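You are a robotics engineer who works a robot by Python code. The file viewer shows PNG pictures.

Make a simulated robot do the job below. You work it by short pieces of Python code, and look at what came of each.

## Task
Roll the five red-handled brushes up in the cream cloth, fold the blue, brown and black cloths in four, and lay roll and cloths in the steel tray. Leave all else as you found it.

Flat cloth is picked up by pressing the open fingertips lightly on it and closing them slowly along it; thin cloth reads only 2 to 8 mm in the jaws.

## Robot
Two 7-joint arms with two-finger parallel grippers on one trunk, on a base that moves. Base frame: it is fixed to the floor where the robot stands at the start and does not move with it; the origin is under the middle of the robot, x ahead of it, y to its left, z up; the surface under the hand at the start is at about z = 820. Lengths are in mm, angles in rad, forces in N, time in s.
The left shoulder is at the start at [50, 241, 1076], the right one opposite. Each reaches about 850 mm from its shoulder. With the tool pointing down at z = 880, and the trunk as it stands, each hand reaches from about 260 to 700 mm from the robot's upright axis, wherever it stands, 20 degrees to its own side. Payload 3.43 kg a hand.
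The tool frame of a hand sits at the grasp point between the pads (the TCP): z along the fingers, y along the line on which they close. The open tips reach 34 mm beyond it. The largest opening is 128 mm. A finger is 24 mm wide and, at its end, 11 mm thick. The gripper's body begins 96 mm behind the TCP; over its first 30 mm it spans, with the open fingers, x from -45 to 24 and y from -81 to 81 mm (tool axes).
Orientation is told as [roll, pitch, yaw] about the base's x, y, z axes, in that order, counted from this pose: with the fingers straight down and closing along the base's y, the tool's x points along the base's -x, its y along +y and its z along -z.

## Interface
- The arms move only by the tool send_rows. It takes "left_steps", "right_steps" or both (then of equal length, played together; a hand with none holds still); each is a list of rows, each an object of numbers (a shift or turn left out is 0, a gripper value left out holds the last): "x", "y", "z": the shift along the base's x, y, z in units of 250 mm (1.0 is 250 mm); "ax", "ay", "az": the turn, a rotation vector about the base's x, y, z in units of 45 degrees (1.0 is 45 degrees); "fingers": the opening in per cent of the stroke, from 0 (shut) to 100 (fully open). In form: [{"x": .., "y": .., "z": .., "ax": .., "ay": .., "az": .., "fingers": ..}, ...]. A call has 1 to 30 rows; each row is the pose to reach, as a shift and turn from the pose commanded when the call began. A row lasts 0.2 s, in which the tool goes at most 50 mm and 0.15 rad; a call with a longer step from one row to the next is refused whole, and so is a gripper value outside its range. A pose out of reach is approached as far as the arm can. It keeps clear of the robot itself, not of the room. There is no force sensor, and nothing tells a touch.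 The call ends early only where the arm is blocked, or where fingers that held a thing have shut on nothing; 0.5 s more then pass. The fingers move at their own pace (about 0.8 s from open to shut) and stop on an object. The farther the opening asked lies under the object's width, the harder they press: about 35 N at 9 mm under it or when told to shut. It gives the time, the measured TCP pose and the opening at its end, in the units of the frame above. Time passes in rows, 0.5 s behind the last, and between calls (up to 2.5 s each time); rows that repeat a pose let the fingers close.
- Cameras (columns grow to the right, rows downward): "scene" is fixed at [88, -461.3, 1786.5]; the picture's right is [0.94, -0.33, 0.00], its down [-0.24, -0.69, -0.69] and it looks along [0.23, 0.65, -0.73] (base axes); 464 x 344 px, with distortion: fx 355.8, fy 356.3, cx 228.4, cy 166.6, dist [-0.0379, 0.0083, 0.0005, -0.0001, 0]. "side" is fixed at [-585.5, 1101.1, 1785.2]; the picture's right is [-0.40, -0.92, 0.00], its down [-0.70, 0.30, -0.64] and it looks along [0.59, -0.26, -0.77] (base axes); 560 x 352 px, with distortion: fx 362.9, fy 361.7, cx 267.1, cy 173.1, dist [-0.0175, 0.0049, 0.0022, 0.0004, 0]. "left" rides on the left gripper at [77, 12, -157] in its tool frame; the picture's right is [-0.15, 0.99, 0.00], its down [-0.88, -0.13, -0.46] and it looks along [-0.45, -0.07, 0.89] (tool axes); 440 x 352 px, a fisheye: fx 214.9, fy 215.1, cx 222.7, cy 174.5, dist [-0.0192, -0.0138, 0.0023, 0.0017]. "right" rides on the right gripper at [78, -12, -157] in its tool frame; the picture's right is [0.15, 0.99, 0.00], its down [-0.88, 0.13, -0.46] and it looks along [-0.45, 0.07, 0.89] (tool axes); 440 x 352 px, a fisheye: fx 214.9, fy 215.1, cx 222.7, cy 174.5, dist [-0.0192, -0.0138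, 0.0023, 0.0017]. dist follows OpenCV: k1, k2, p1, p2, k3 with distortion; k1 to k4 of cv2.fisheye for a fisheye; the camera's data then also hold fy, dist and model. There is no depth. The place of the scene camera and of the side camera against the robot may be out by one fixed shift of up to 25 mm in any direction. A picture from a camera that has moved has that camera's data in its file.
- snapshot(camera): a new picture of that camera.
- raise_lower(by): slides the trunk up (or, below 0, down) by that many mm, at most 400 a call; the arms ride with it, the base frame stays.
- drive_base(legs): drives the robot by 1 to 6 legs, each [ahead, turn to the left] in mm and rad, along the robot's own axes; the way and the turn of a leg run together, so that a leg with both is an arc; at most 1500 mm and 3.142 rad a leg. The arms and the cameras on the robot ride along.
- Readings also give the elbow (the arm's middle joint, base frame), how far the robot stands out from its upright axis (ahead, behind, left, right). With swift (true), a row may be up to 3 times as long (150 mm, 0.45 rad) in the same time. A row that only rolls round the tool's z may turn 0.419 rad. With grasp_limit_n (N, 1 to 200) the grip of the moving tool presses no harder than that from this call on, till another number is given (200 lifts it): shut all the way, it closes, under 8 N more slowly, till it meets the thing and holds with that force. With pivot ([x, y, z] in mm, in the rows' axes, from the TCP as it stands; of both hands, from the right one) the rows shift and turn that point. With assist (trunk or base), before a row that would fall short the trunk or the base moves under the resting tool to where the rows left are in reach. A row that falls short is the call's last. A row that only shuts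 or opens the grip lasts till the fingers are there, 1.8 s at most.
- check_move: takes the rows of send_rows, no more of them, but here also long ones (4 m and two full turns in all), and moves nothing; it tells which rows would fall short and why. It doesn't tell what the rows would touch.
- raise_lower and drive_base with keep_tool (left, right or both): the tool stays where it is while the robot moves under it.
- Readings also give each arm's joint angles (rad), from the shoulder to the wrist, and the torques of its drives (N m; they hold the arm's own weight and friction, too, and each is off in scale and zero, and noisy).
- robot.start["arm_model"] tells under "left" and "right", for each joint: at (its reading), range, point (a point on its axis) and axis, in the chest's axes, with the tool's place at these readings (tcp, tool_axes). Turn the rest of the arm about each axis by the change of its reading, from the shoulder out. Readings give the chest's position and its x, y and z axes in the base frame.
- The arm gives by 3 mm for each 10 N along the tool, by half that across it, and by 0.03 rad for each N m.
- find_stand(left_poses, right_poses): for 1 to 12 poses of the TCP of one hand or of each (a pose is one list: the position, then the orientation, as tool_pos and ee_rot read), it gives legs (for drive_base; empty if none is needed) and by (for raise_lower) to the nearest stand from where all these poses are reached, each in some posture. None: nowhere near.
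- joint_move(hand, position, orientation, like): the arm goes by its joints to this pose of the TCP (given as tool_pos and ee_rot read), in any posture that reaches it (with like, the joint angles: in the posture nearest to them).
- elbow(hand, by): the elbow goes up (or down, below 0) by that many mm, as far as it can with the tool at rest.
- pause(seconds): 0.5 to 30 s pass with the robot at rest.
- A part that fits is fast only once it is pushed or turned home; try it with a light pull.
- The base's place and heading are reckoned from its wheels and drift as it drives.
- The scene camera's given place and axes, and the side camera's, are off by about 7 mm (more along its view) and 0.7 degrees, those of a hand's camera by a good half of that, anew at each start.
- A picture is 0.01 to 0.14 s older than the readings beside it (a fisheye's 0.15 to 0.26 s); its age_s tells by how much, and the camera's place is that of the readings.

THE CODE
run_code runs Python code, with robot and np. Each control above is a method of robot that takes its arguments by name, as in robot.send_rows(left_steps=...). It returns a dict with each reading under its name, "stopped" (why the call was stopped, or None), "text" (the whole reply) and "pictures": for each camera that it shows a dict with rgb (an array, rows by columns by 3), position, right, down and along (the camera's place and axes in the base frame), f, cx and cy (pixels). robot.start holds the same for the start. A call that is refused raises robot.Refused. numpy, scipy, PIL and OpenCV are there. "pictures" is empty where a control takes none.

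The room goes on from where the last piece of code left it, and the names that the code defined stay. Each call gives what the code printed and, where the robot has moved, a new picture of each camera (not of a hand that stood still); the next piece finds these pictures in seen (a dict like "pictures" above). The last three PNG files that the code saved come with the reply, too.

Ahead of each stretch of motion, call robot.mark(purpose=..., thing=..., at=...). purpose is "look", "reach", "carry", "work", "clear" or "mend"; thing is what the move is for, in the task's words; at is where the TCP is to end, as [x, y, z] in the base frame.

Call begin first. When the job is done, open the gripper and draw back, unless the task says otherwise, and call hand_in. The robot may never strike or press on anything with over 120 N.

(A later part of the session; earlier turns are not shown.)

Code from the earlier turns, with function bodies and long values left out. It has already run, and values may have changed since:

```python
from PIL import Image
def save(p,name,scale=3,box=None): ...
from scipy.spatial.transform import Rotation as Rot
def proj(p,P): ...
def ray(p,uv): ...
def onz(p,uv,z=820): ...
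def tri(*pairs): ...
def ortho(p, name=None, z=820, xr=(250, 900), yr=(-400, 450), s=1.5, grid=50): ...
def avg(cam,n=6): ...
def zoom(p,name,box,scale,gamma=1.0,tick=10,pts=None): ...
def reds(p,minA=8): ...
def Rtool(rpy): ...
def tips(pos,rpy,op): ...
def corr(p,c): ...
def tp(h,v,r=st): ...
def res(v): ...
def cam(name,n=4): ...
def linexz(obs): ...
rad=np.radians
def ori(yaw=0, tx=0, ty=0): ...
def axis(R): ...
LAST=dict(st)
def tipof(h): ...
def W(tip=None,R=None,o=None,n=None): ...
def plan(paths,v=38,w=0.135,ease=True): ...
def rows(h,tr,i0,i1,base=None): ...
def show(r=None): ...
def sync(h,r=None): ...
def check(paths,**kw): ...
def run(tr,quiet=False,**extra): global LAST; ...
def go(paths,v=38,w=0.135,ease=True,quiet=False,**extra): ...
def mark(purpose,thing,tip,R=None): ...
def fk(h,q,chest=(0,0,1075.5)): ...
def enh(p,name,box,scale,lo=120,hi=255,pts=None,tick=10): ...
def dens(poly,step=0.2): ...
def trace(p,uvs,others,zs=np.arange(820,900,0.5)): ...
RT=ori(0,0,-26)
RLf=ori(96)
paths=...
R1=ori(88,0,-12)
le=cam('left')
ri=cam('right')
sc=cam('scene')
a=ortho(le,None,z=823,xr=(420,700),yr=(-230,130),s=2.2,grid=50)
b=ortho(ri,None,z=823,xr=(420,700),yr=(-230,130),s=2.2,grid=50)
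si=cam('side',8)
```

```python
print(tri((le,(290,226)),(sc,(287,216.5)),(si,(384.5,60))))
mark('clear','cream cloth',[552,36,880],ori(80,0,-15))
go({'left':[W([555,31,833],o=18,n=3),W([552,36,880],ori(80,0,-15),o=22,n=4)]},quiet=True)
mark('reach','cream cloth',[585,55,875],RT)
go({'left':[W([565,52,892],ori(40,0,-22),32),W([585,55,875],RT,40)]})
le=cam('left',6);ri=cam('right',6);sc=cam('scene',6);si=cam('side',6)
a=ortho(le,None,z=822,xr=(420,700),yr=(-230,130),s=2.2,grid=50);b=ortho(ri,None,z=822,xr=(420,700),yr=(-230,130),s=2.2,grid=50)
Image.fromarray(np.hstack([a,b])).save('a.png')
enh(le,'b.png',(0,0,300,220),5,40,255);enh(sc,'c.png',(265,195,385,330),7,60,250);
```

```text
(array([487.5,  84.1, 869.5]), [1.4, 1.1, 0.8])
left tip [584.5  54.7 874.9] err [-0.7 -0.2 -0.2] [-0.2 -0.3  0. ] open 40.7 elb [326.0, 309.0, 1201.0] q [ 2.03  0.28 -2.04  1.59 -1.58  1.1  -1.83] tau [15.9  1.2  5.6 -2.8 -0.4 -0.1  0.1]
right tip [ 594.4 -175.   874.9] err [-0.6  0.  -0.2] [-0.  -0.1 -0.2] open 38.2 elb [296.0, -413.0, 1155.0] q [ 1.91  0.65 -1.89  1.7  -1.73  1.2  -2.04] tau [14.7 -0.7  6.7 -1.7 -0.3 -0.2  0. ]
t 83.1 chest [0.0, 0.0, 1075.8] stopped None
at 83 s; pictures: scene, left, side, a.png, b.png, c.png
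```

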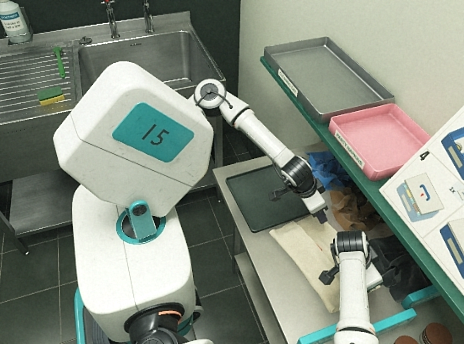

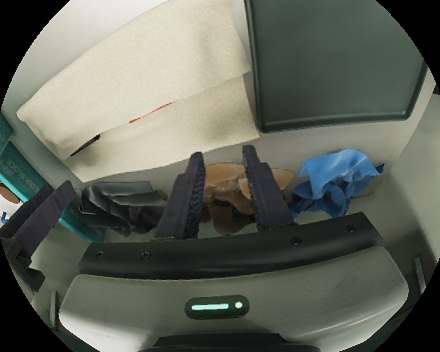

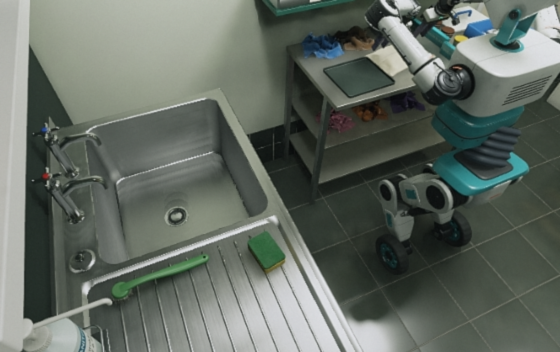

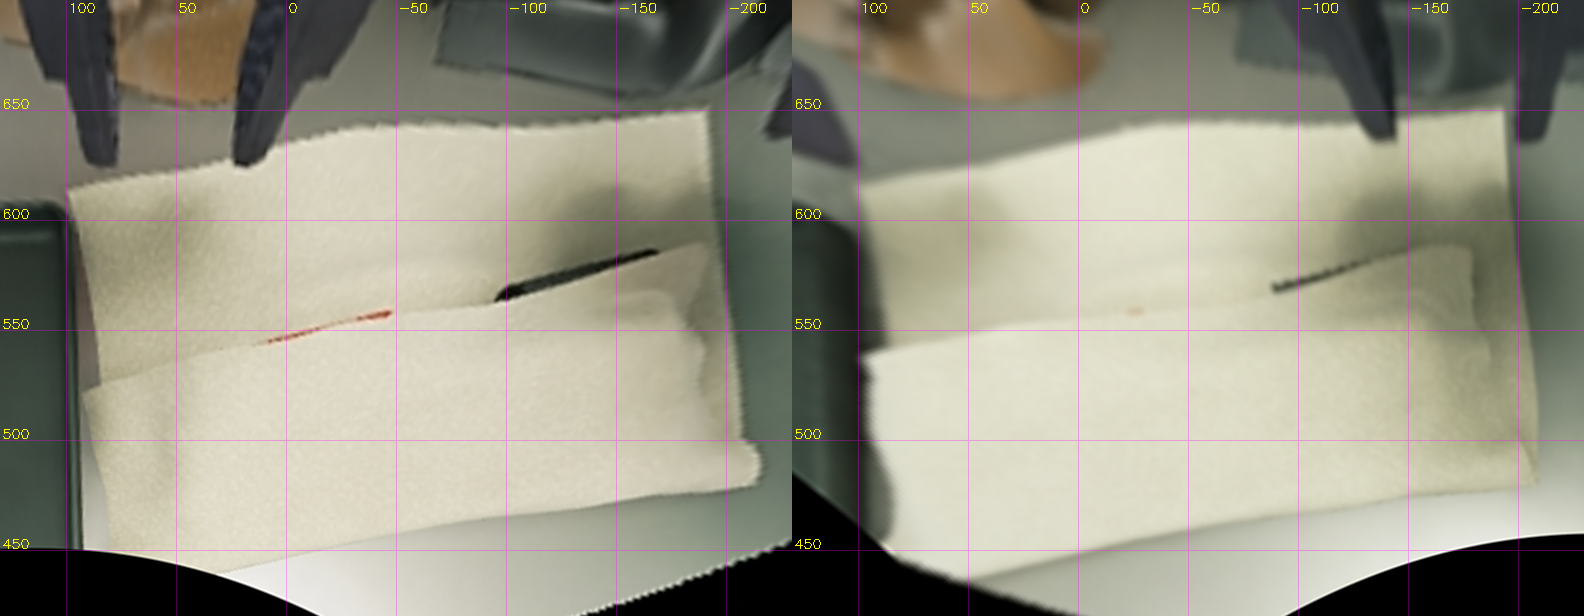

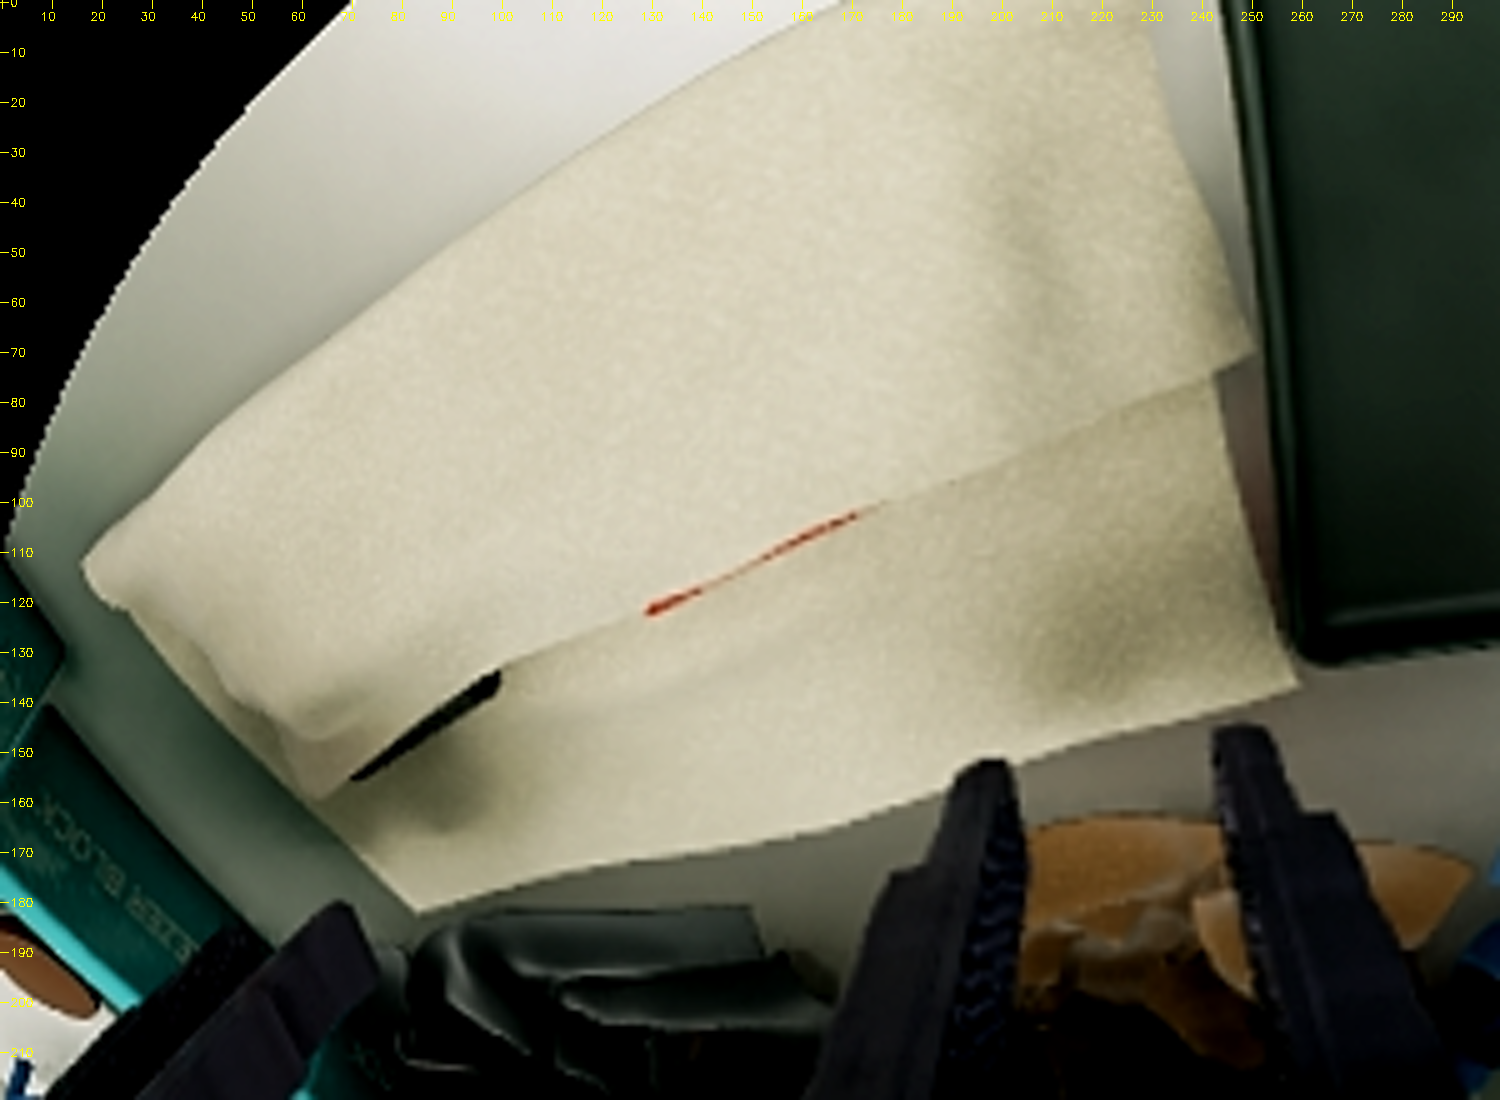

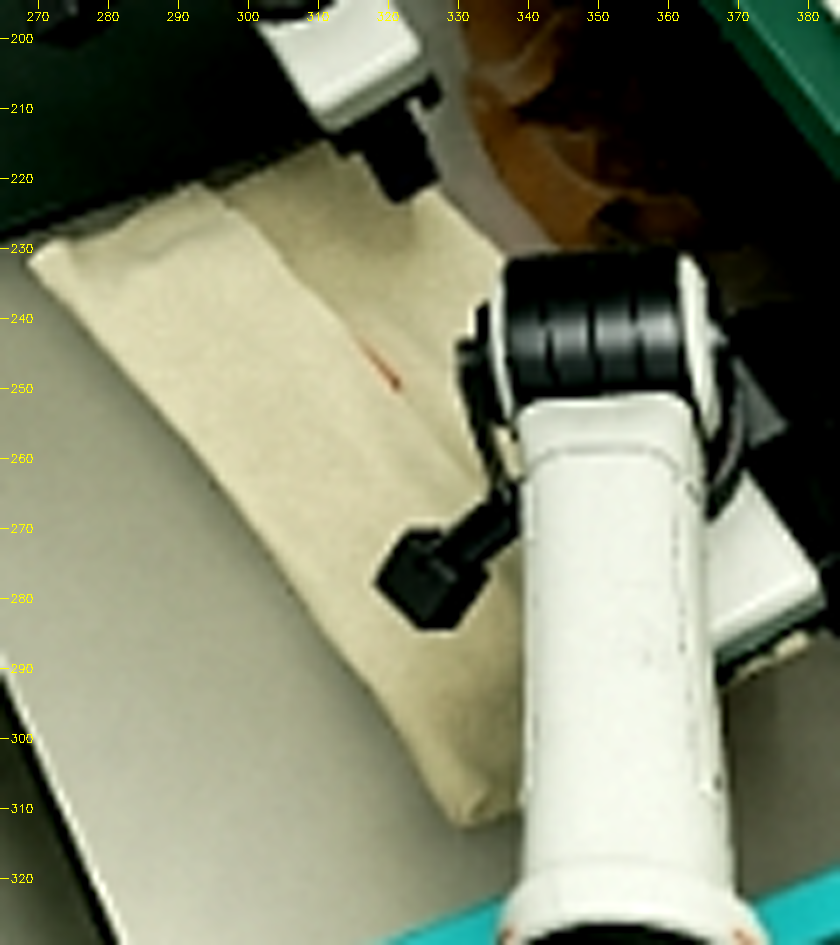

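```python
print('handle inner corner',tri((le,(129.2,122)),(sc,(321.5,250))))
print('flap left corner',tri((le,(250.3,69.5)),(sc,(292.5,221))))
enh(ri,'a.png',(190,0,440,200),5,60,255);enh(si,'b.png',(350,25,430,85),14,60,230)
ortho(le,'c.png',z=837,xr=(430,620),yr=(-200,110),s=4.5,grid=10);
```

```text
handle inner corner (array([547.7, -39.6, 834.2]), [1.5, 1.5])
flap left corner (array([521.9,  93.2, 817. ]), [1.5, 1.5])
at 83 s; pictures: a.png, b.png, c.png
```

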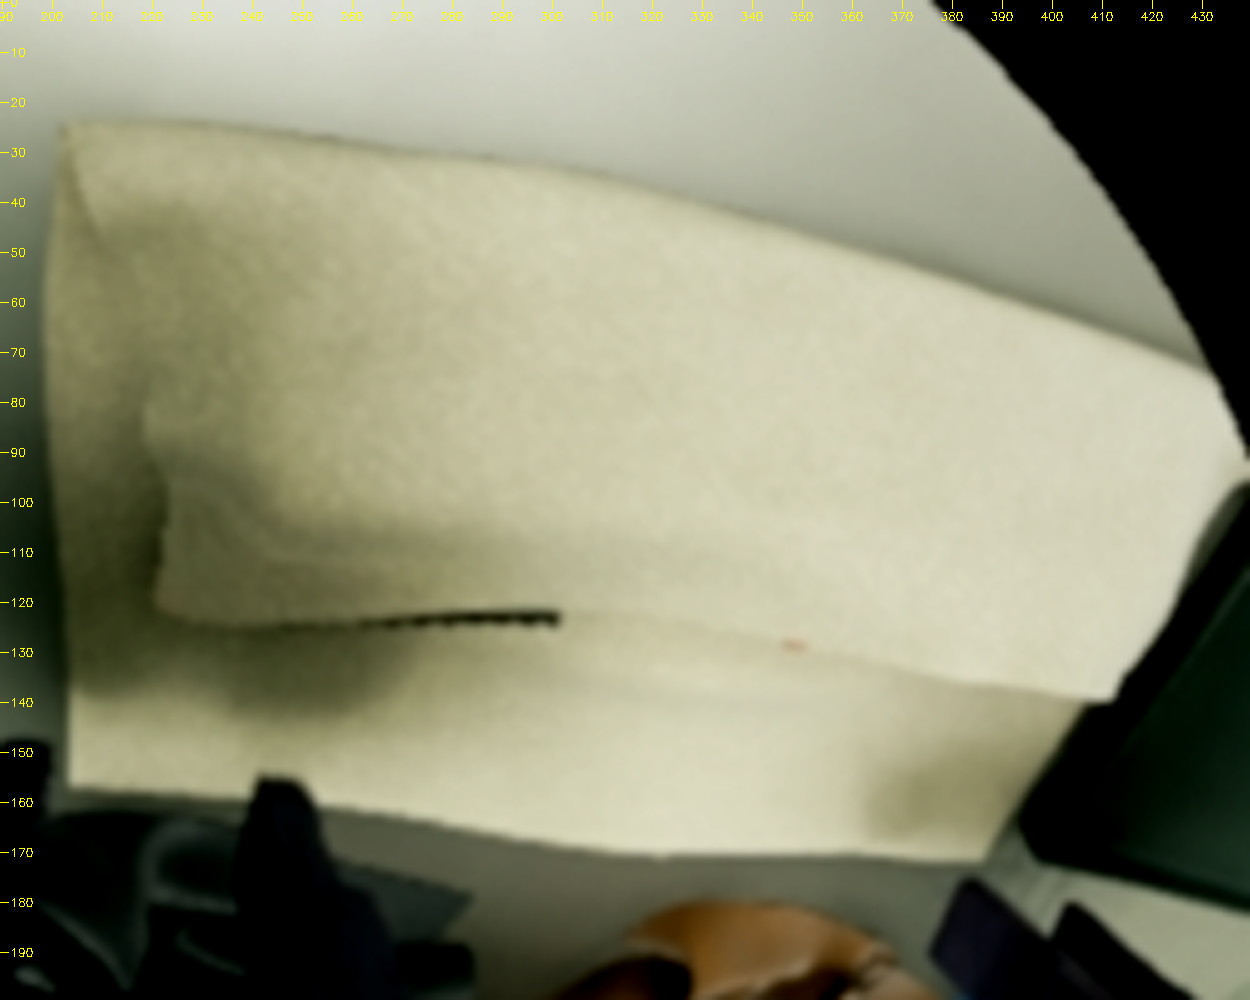

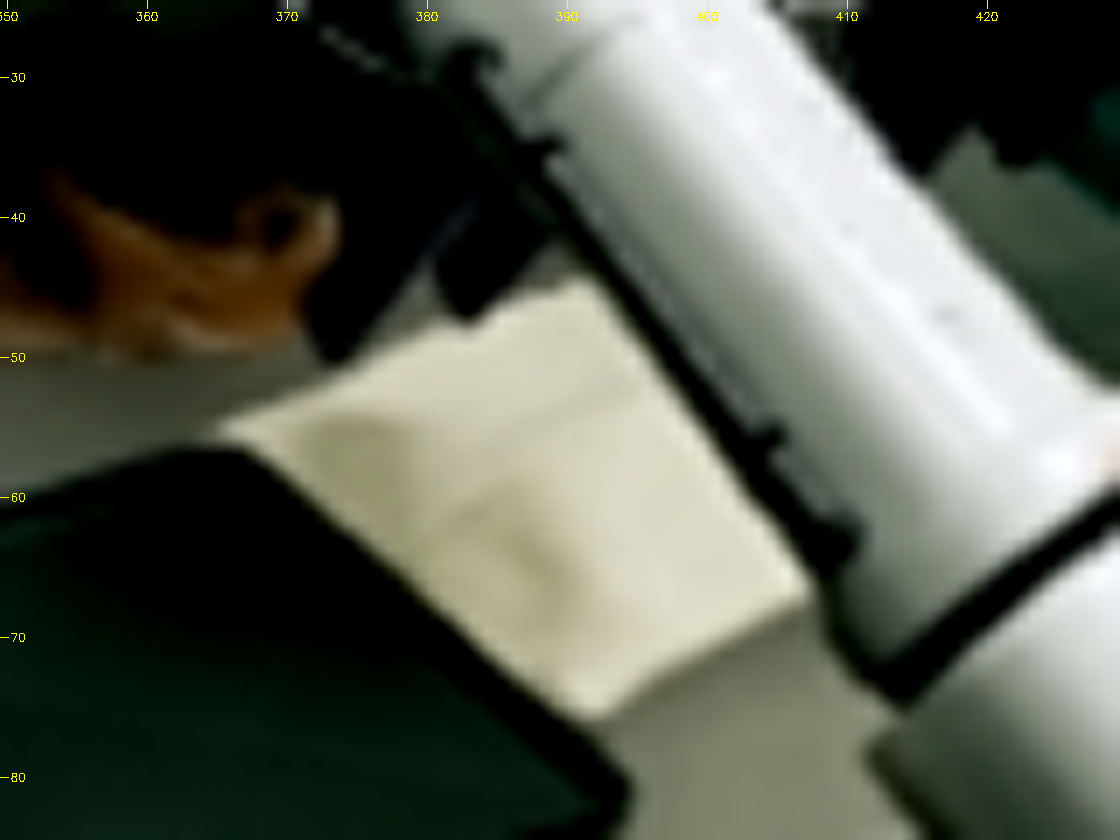

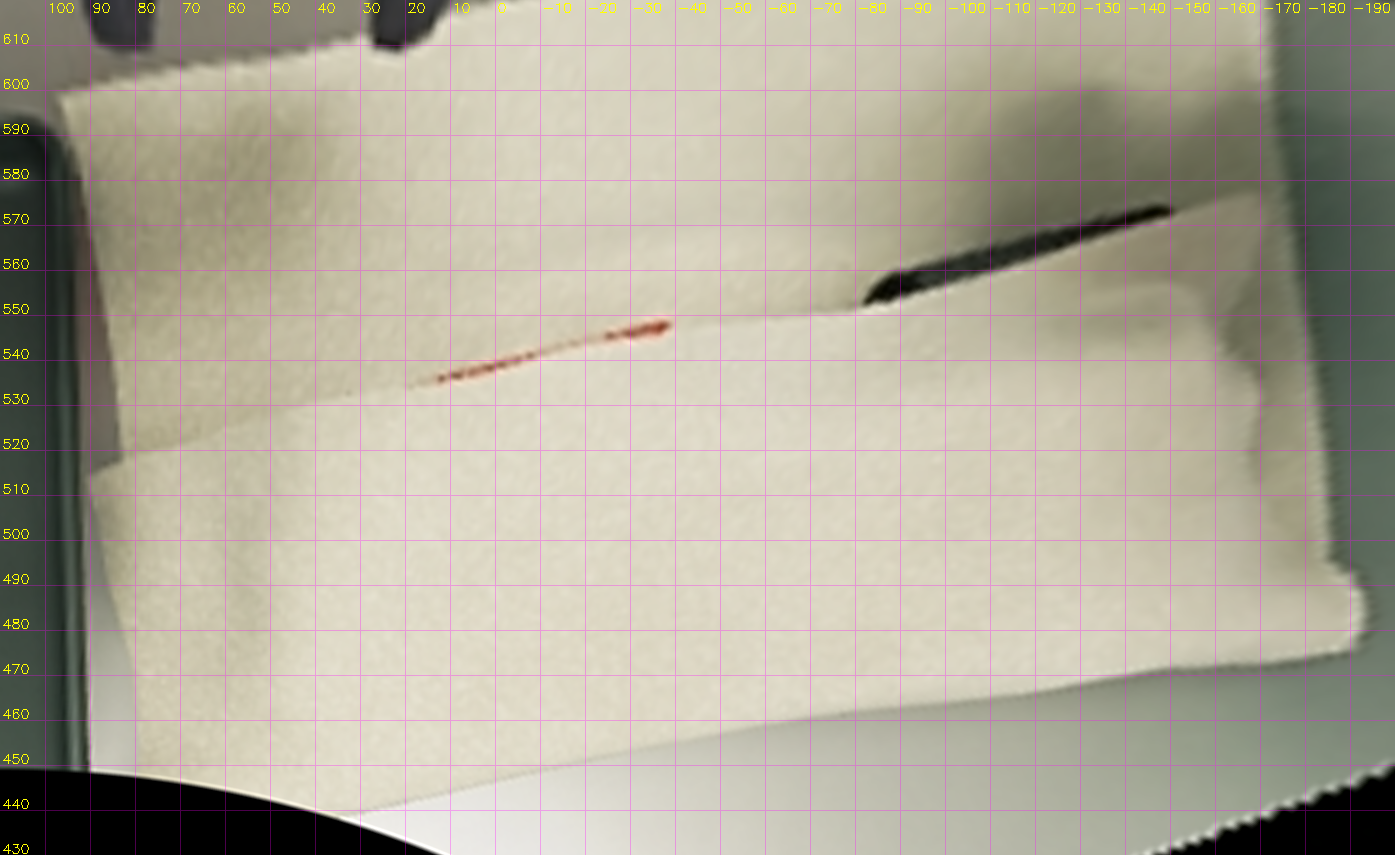

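```python
def ori2(yaw,tilt,roll=0):
    # lean about the hand's own closing axis (tilt<0: wrist toward the camera side)
    return Rot.from_euler('z',rad(yaw))*Rot.from_euler('y',rad(tilt))*Rot.from_euler('x',rad(roll))
RP=ori2(12,-11)
paths={'left':[W([530,150,890],ori(45,0,-14),42),W([485,215,895],ori(100),46),W()],
       'right':[W([565,-90,872],ori2(6,-19),38),W([542,-5,855],RP,36),W([542,-5,836.3],n=4)]}
check(paths)
mark('mend','cream cloth',[542,-5,836.3],RP)
go(paths)
ri=cam('right');enh(ri,'a.png',(140,90,310,200),7,40,255);
```

```text
19 rows: every row is in reach
left tip [484.8 214.9 894.9] err [-0.2  0.  -0.1] [-0.1 -0.  -0.1] open 43.7 elb [267.0, 416.0, 1214.0] q [ 2.18  0.65 -2.15  1.64 -1.1   1.38 -0.6 ] tau [14.5 -2.   5.8 -2.9  0.1  0.   0. ]
right tip [541.6  -4.6 839.6] err [-0.5  0.4  3.3] [ 0.  -0.1 -0.2] open 35.2 elb [352.0, -280.0, 1137.0] q [ 1.78  0.19 -1.78  1.38 -1.49  1.34 -2.17] tau [12.4  0.7  4.1 -1.3  0.   0.   0. ]
t 87.4 chest [-0.4, 0.0, 1076.0] stopped None
at 88 s; pictures: scene, right, left, side, a.png
```

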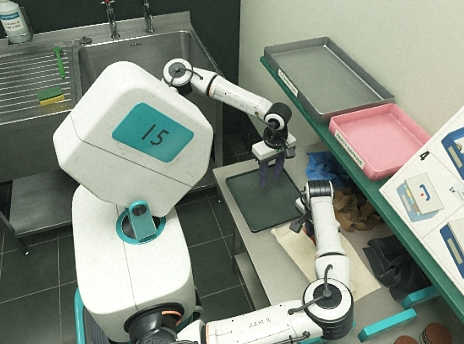

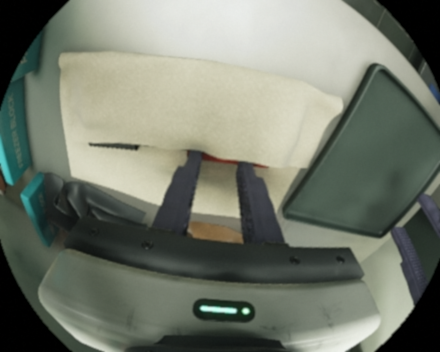

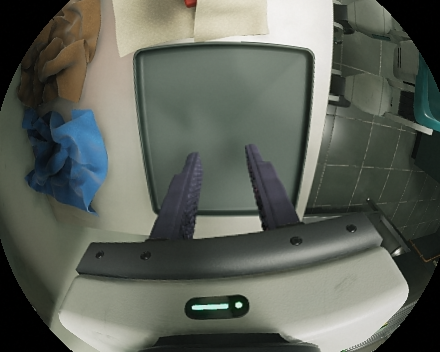

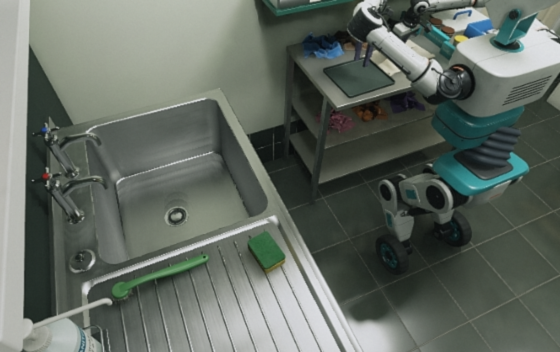

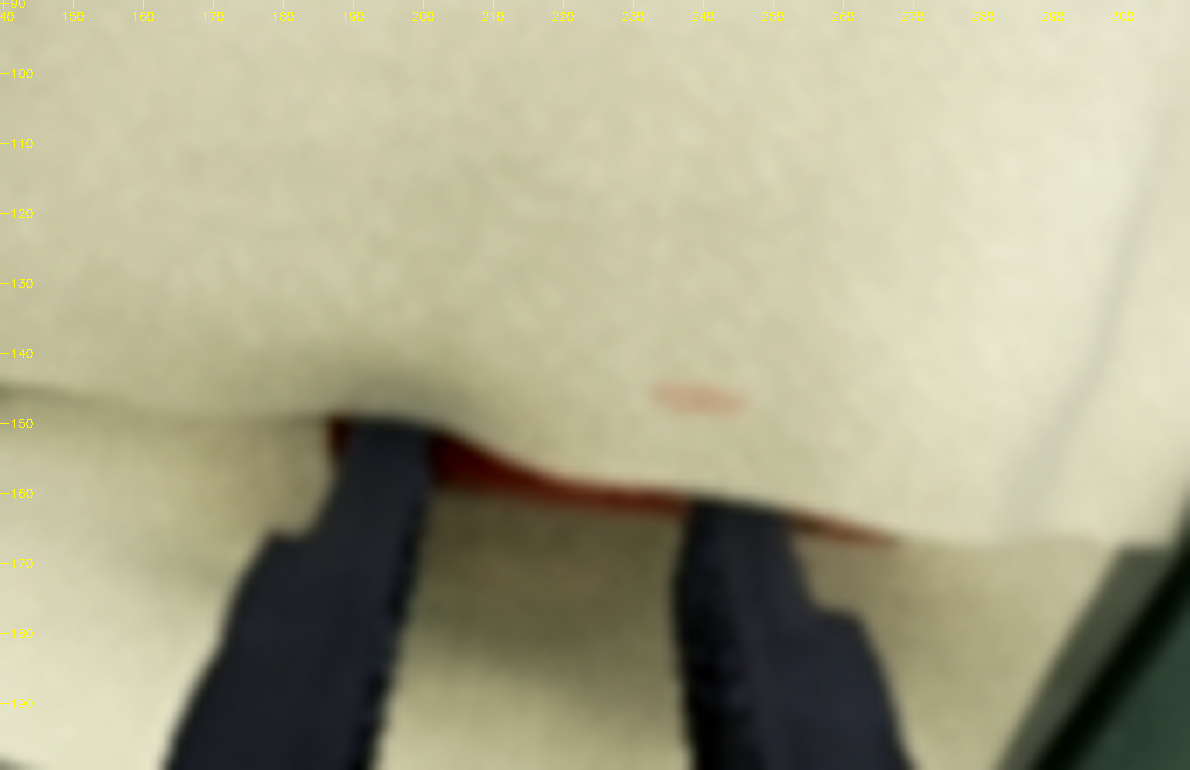

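```python
ri=cam('right',8);le=cam('left',8);si=cam('side',8);sc=cam('scene',8)
T=tips(LAST['right_tool_pos'],LAST['right_ee_rot'],35.2)
enh(ri,'a.png',(170,120,290,190),12,30,255,pts=T);zoom(le,'b.png',(140,0,280,60),10,pts=T);enh(si,'c.png',(360,25,440,85),14,40,230,pts=T);
```

```text
at 89 s; pictures: a.png, b.png, c.png
```

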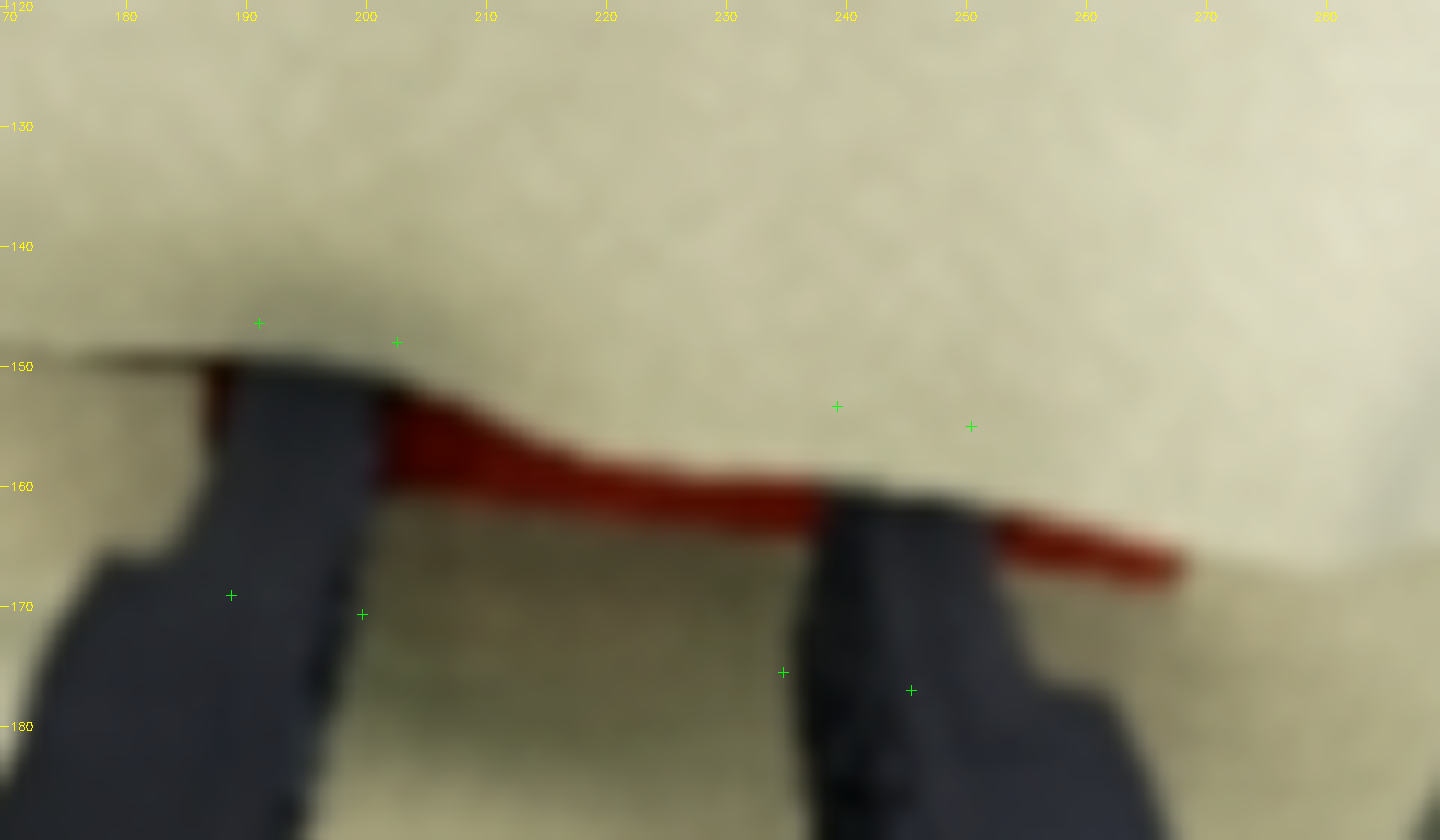

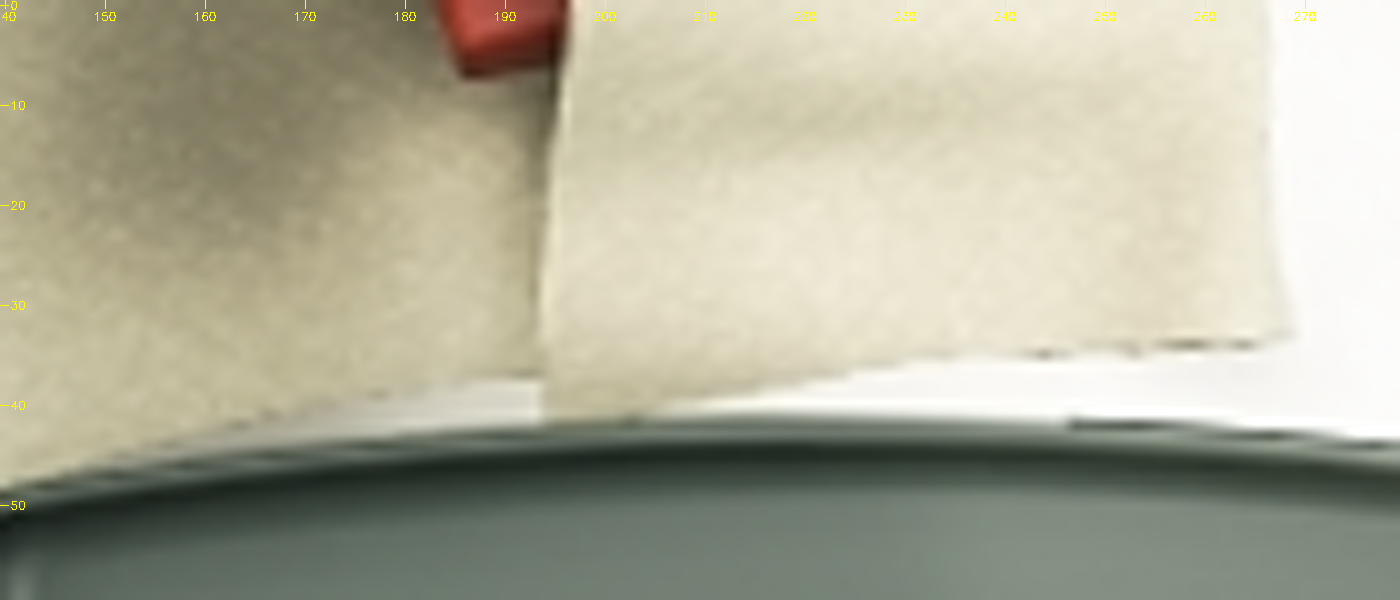

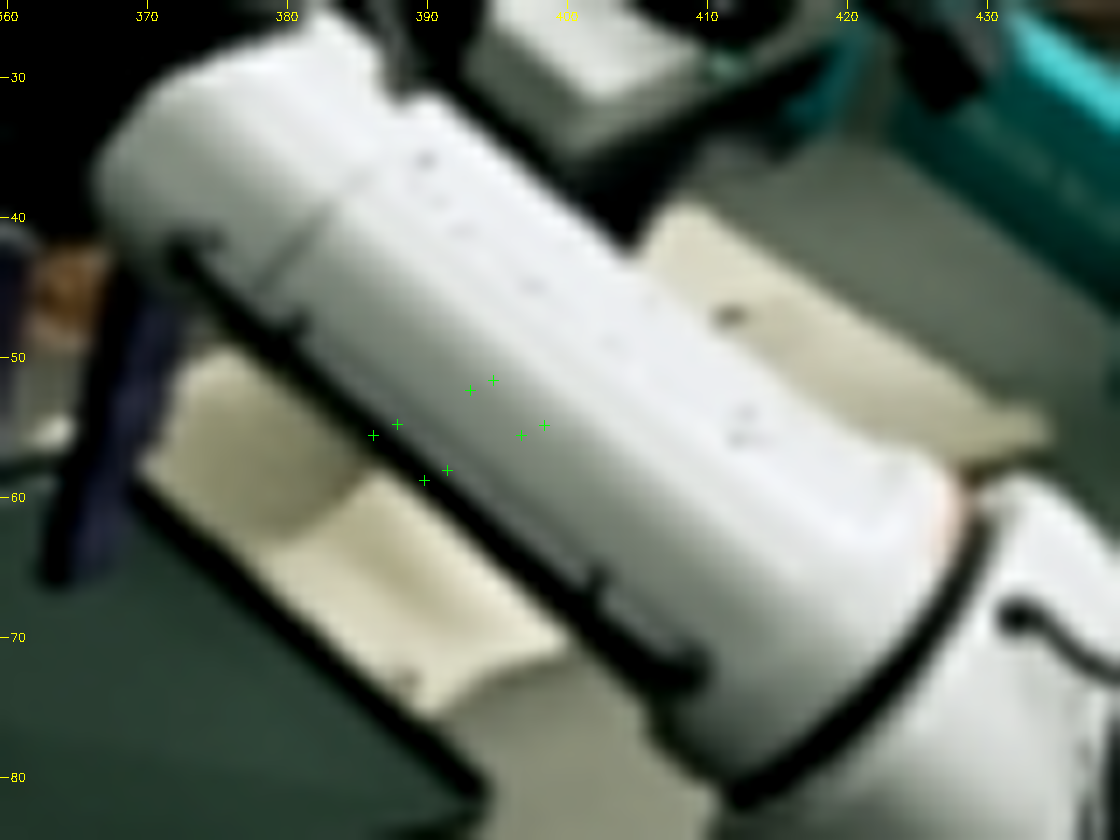

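```python
RP=ori2(12,-6)
mark('mend','cream cloth',[525,-8,836.3],RP)
go({'right':[W([543,-5,856],n=2),W([525,-8,856],RP,38,n=2),W([525,-8,836.3],n=4)]})
ri=cam('right');enh(ri,'a.png',(140,90,310,200),7,40,255);
```

```text
left tip [484.8 214.9 895.2] err [-0.2  0.   0.2] [-0.1 -0.  -0.1] open 43.7 elb [267.0, 416.0, 1214.0] q [ 2.18  0.65 -2.15  1.64 -1.1   1.38 -0.6 ] tau [14.3 -2.1  5.7 -2.8  0.  -0.   0.1]
right tip [524.9  -7.7 838.4] err [-0.2  0.3  2.1] [-0.1 -0.2 -0.3] open 38.2 elb [352.0, -275.0, 1138.0] q [ 1.79  0.17 -1.79  1.34 -1.41  1.39 -2.2 ] tau [14.   0.2  5.1 -1.7 -0.  -0.2 -0. ]
t 90.6 chest [-0.4, 0.0, 1075.6] stopped None
at 91 s; pictures: scene, right, side, a.png
```

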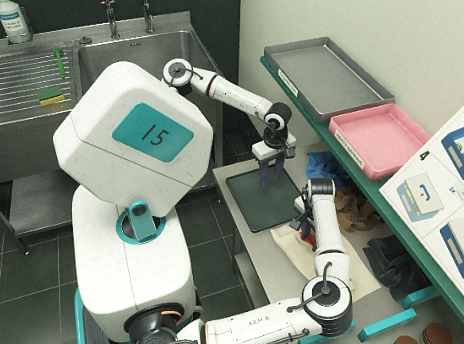

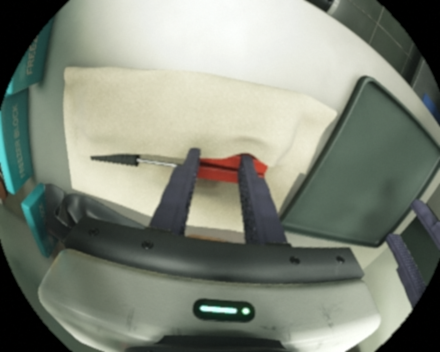

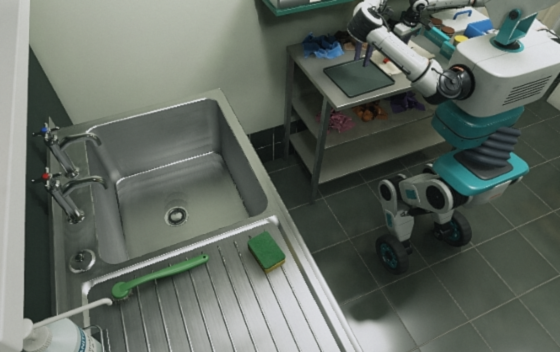

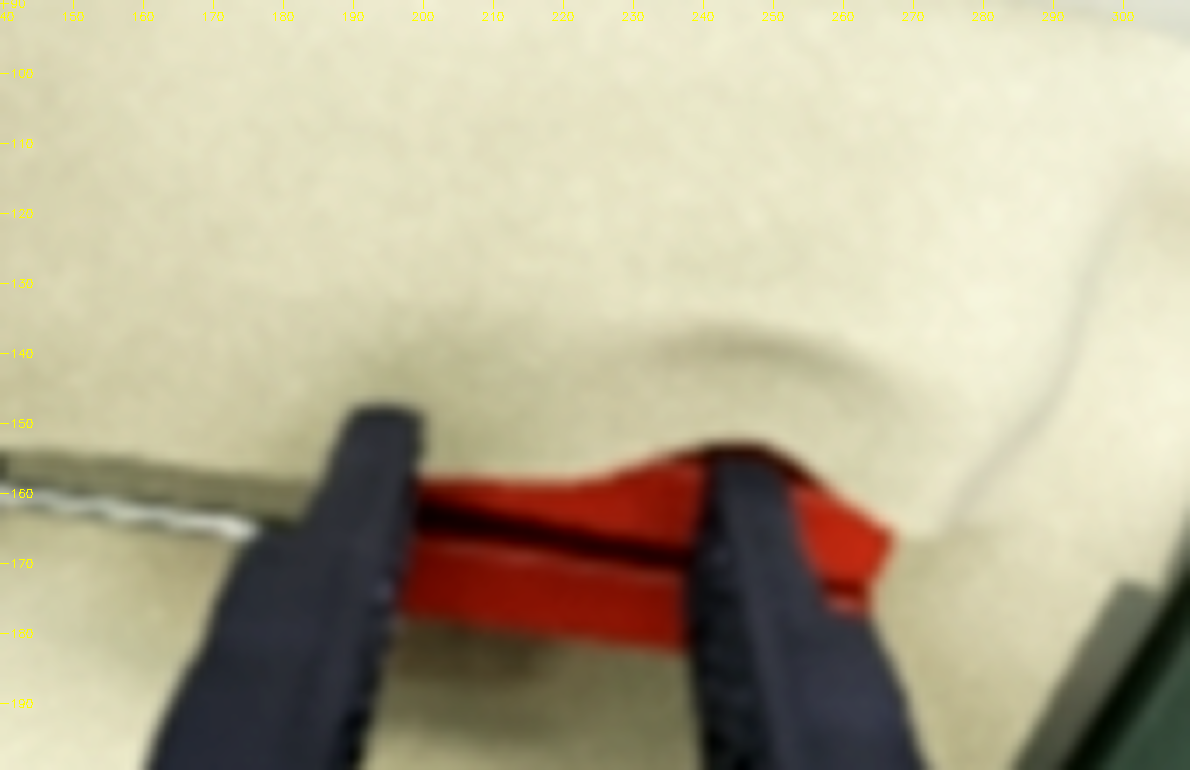

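```python
RP=ori2(12,0)
mark('mend','cream cloth',[503,-13,837],RP)
go({'right':[W([527,-8,858],n=2),W([503,-13,858],RP,42,n=2),W([503,-13,837],n=4)]})
ri=cam('right');a=enh(ri,None,(140,90,310,200),6,40,255)
go({'right':[W(o=0,n=8),W(n=1)]},ease=False)
ri=cam('right');b=enh(ri,None,(140,90,310,200),6,40,255);Image.fromarray(np.vstack([a,b])).save('a.png')
```

```text
left tip [485.  214.9 895. ] err [0. 0. 0.] [-0.1 -0.  -0.1] open 43.7 elb [267.0, 416.0, 1214.0] q [ 2.18  0.65 -2.15  1.64 -1.1   1.38 -0.6 ] tau [14.3 -2.2  5.8 -2.9  0.1 -0.   0.1]
right tip [503.2 -12.5 837.7] err [0.3 0.4 0.7] [ 0.2  0.2 -0.3] open 42.2 elb [354.0, -272.0, 1133.0] q [ 1.77  0.16 -1.77  1.31 -1.33  1.47 -2.24] tau [14.7  0.5  5.5 -1.1  0.  -0.1  0. ]
t 92.5 chest [0.0, 0.0, 1075.5] stopped None
left tip [484.9 214.8 895. ] err [-0.1 -0.1  0. ] [-0.1 -0.  -0.1] open 43.7 elb [267.0, 416.0, 1214.0] q [ 2.18  0.65 -2.15  1.64 -1.1   1.38 -0.6 ] tau [14.6 -2.1  5.8 -2.9  0.1  0.   0.1]
right tip [503.1 -13.4 837.6] err [ 0.  -0.5  0.6] [ 0.2 -0.2 -0.3] open 1.9 elb [353.0, -274.0, 1133.0] q [ 1.77  0.17 -1.77  1.32 -1.34  1.46 -2.23] tau [14.8  0.8  5.6 -1.2  0.2  0.  -0. ]
t 96.3 chest [-0.1, 0.0, 1075.5] stopped None
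at 96 s; pictures: scene, right, side, a.png
```

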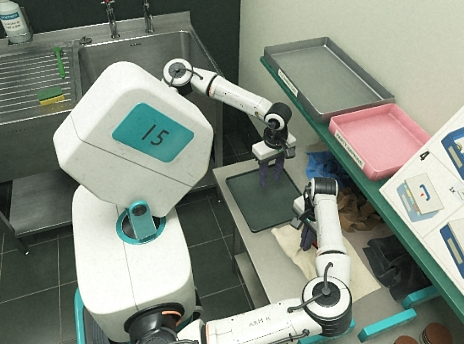

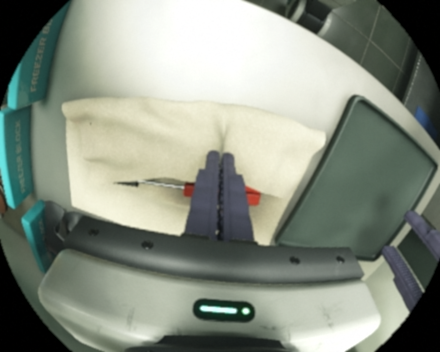

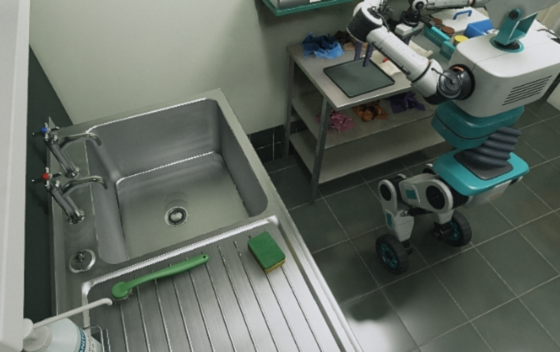

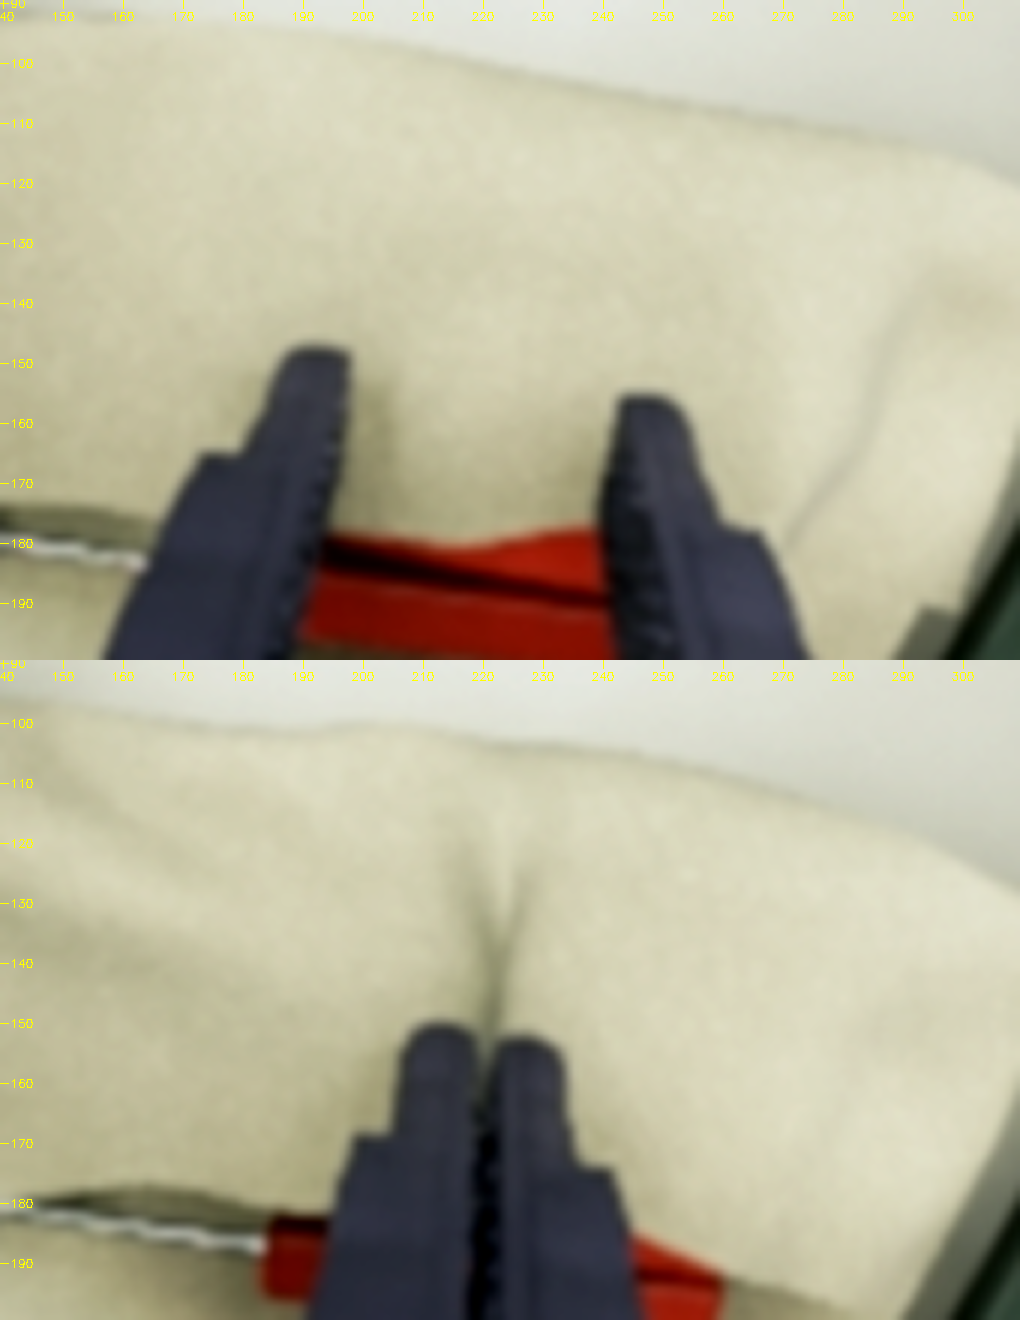

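```python
RQ=ori2(12,-36)
paths={'right':[W([492,-15,866],ori2(12,-8),n=3),W([458,-22,879],ori2(12,-20),n=3),W([425,-29,866],ori2(12,-31),n=3),W([411,-32,848],RQ,n=3)]}
check(paths)
mark('mend','cream cloth',[411,-32,848],RQ)
go(paths)
ri=cam('right');le=cam('left');sc=cam('scene');si=cam('side')
enh(ri,'a.png',(40,60,400,260),4,30,255);enh(sc,'b.png',(240,190,390,330),6,30,255);zoom(le,'c.png',(100,0,330,70),6);
```

```text
12 rows: every row is in reach
left tip [485.1 214.9 894.9] err [ 0.1  0.  -0.1] [-0.1 -0.  -0.1] open 43.7 elb [267.0, 416.0, 1213.0] q [ 2.18  0.65 -2.15  1.64 -1.1   1.38 -0.6 ] tau [14.5 -2.4  5.7 -2.9  0.1 -0.   0.1]
right tip [411.3 -32.1 847.8] err [ 0.3 -0.1 -0.2] [ 0.2  0.1 -0.1] open 1.9 elb [328.0, -336.0, 1176.0] q [ 1.94  0.37 -1.92  2.35 -2.1   1.33 -1.24] tau [11.1  0.4  5.3 -1.3 -0.4  0.2 -0. ]
t 99.1 chest [0.1, -0.0, 1075.1] stopped None
at 99 s; pictures: scene, right, side, a.png, b.png, c.png
```

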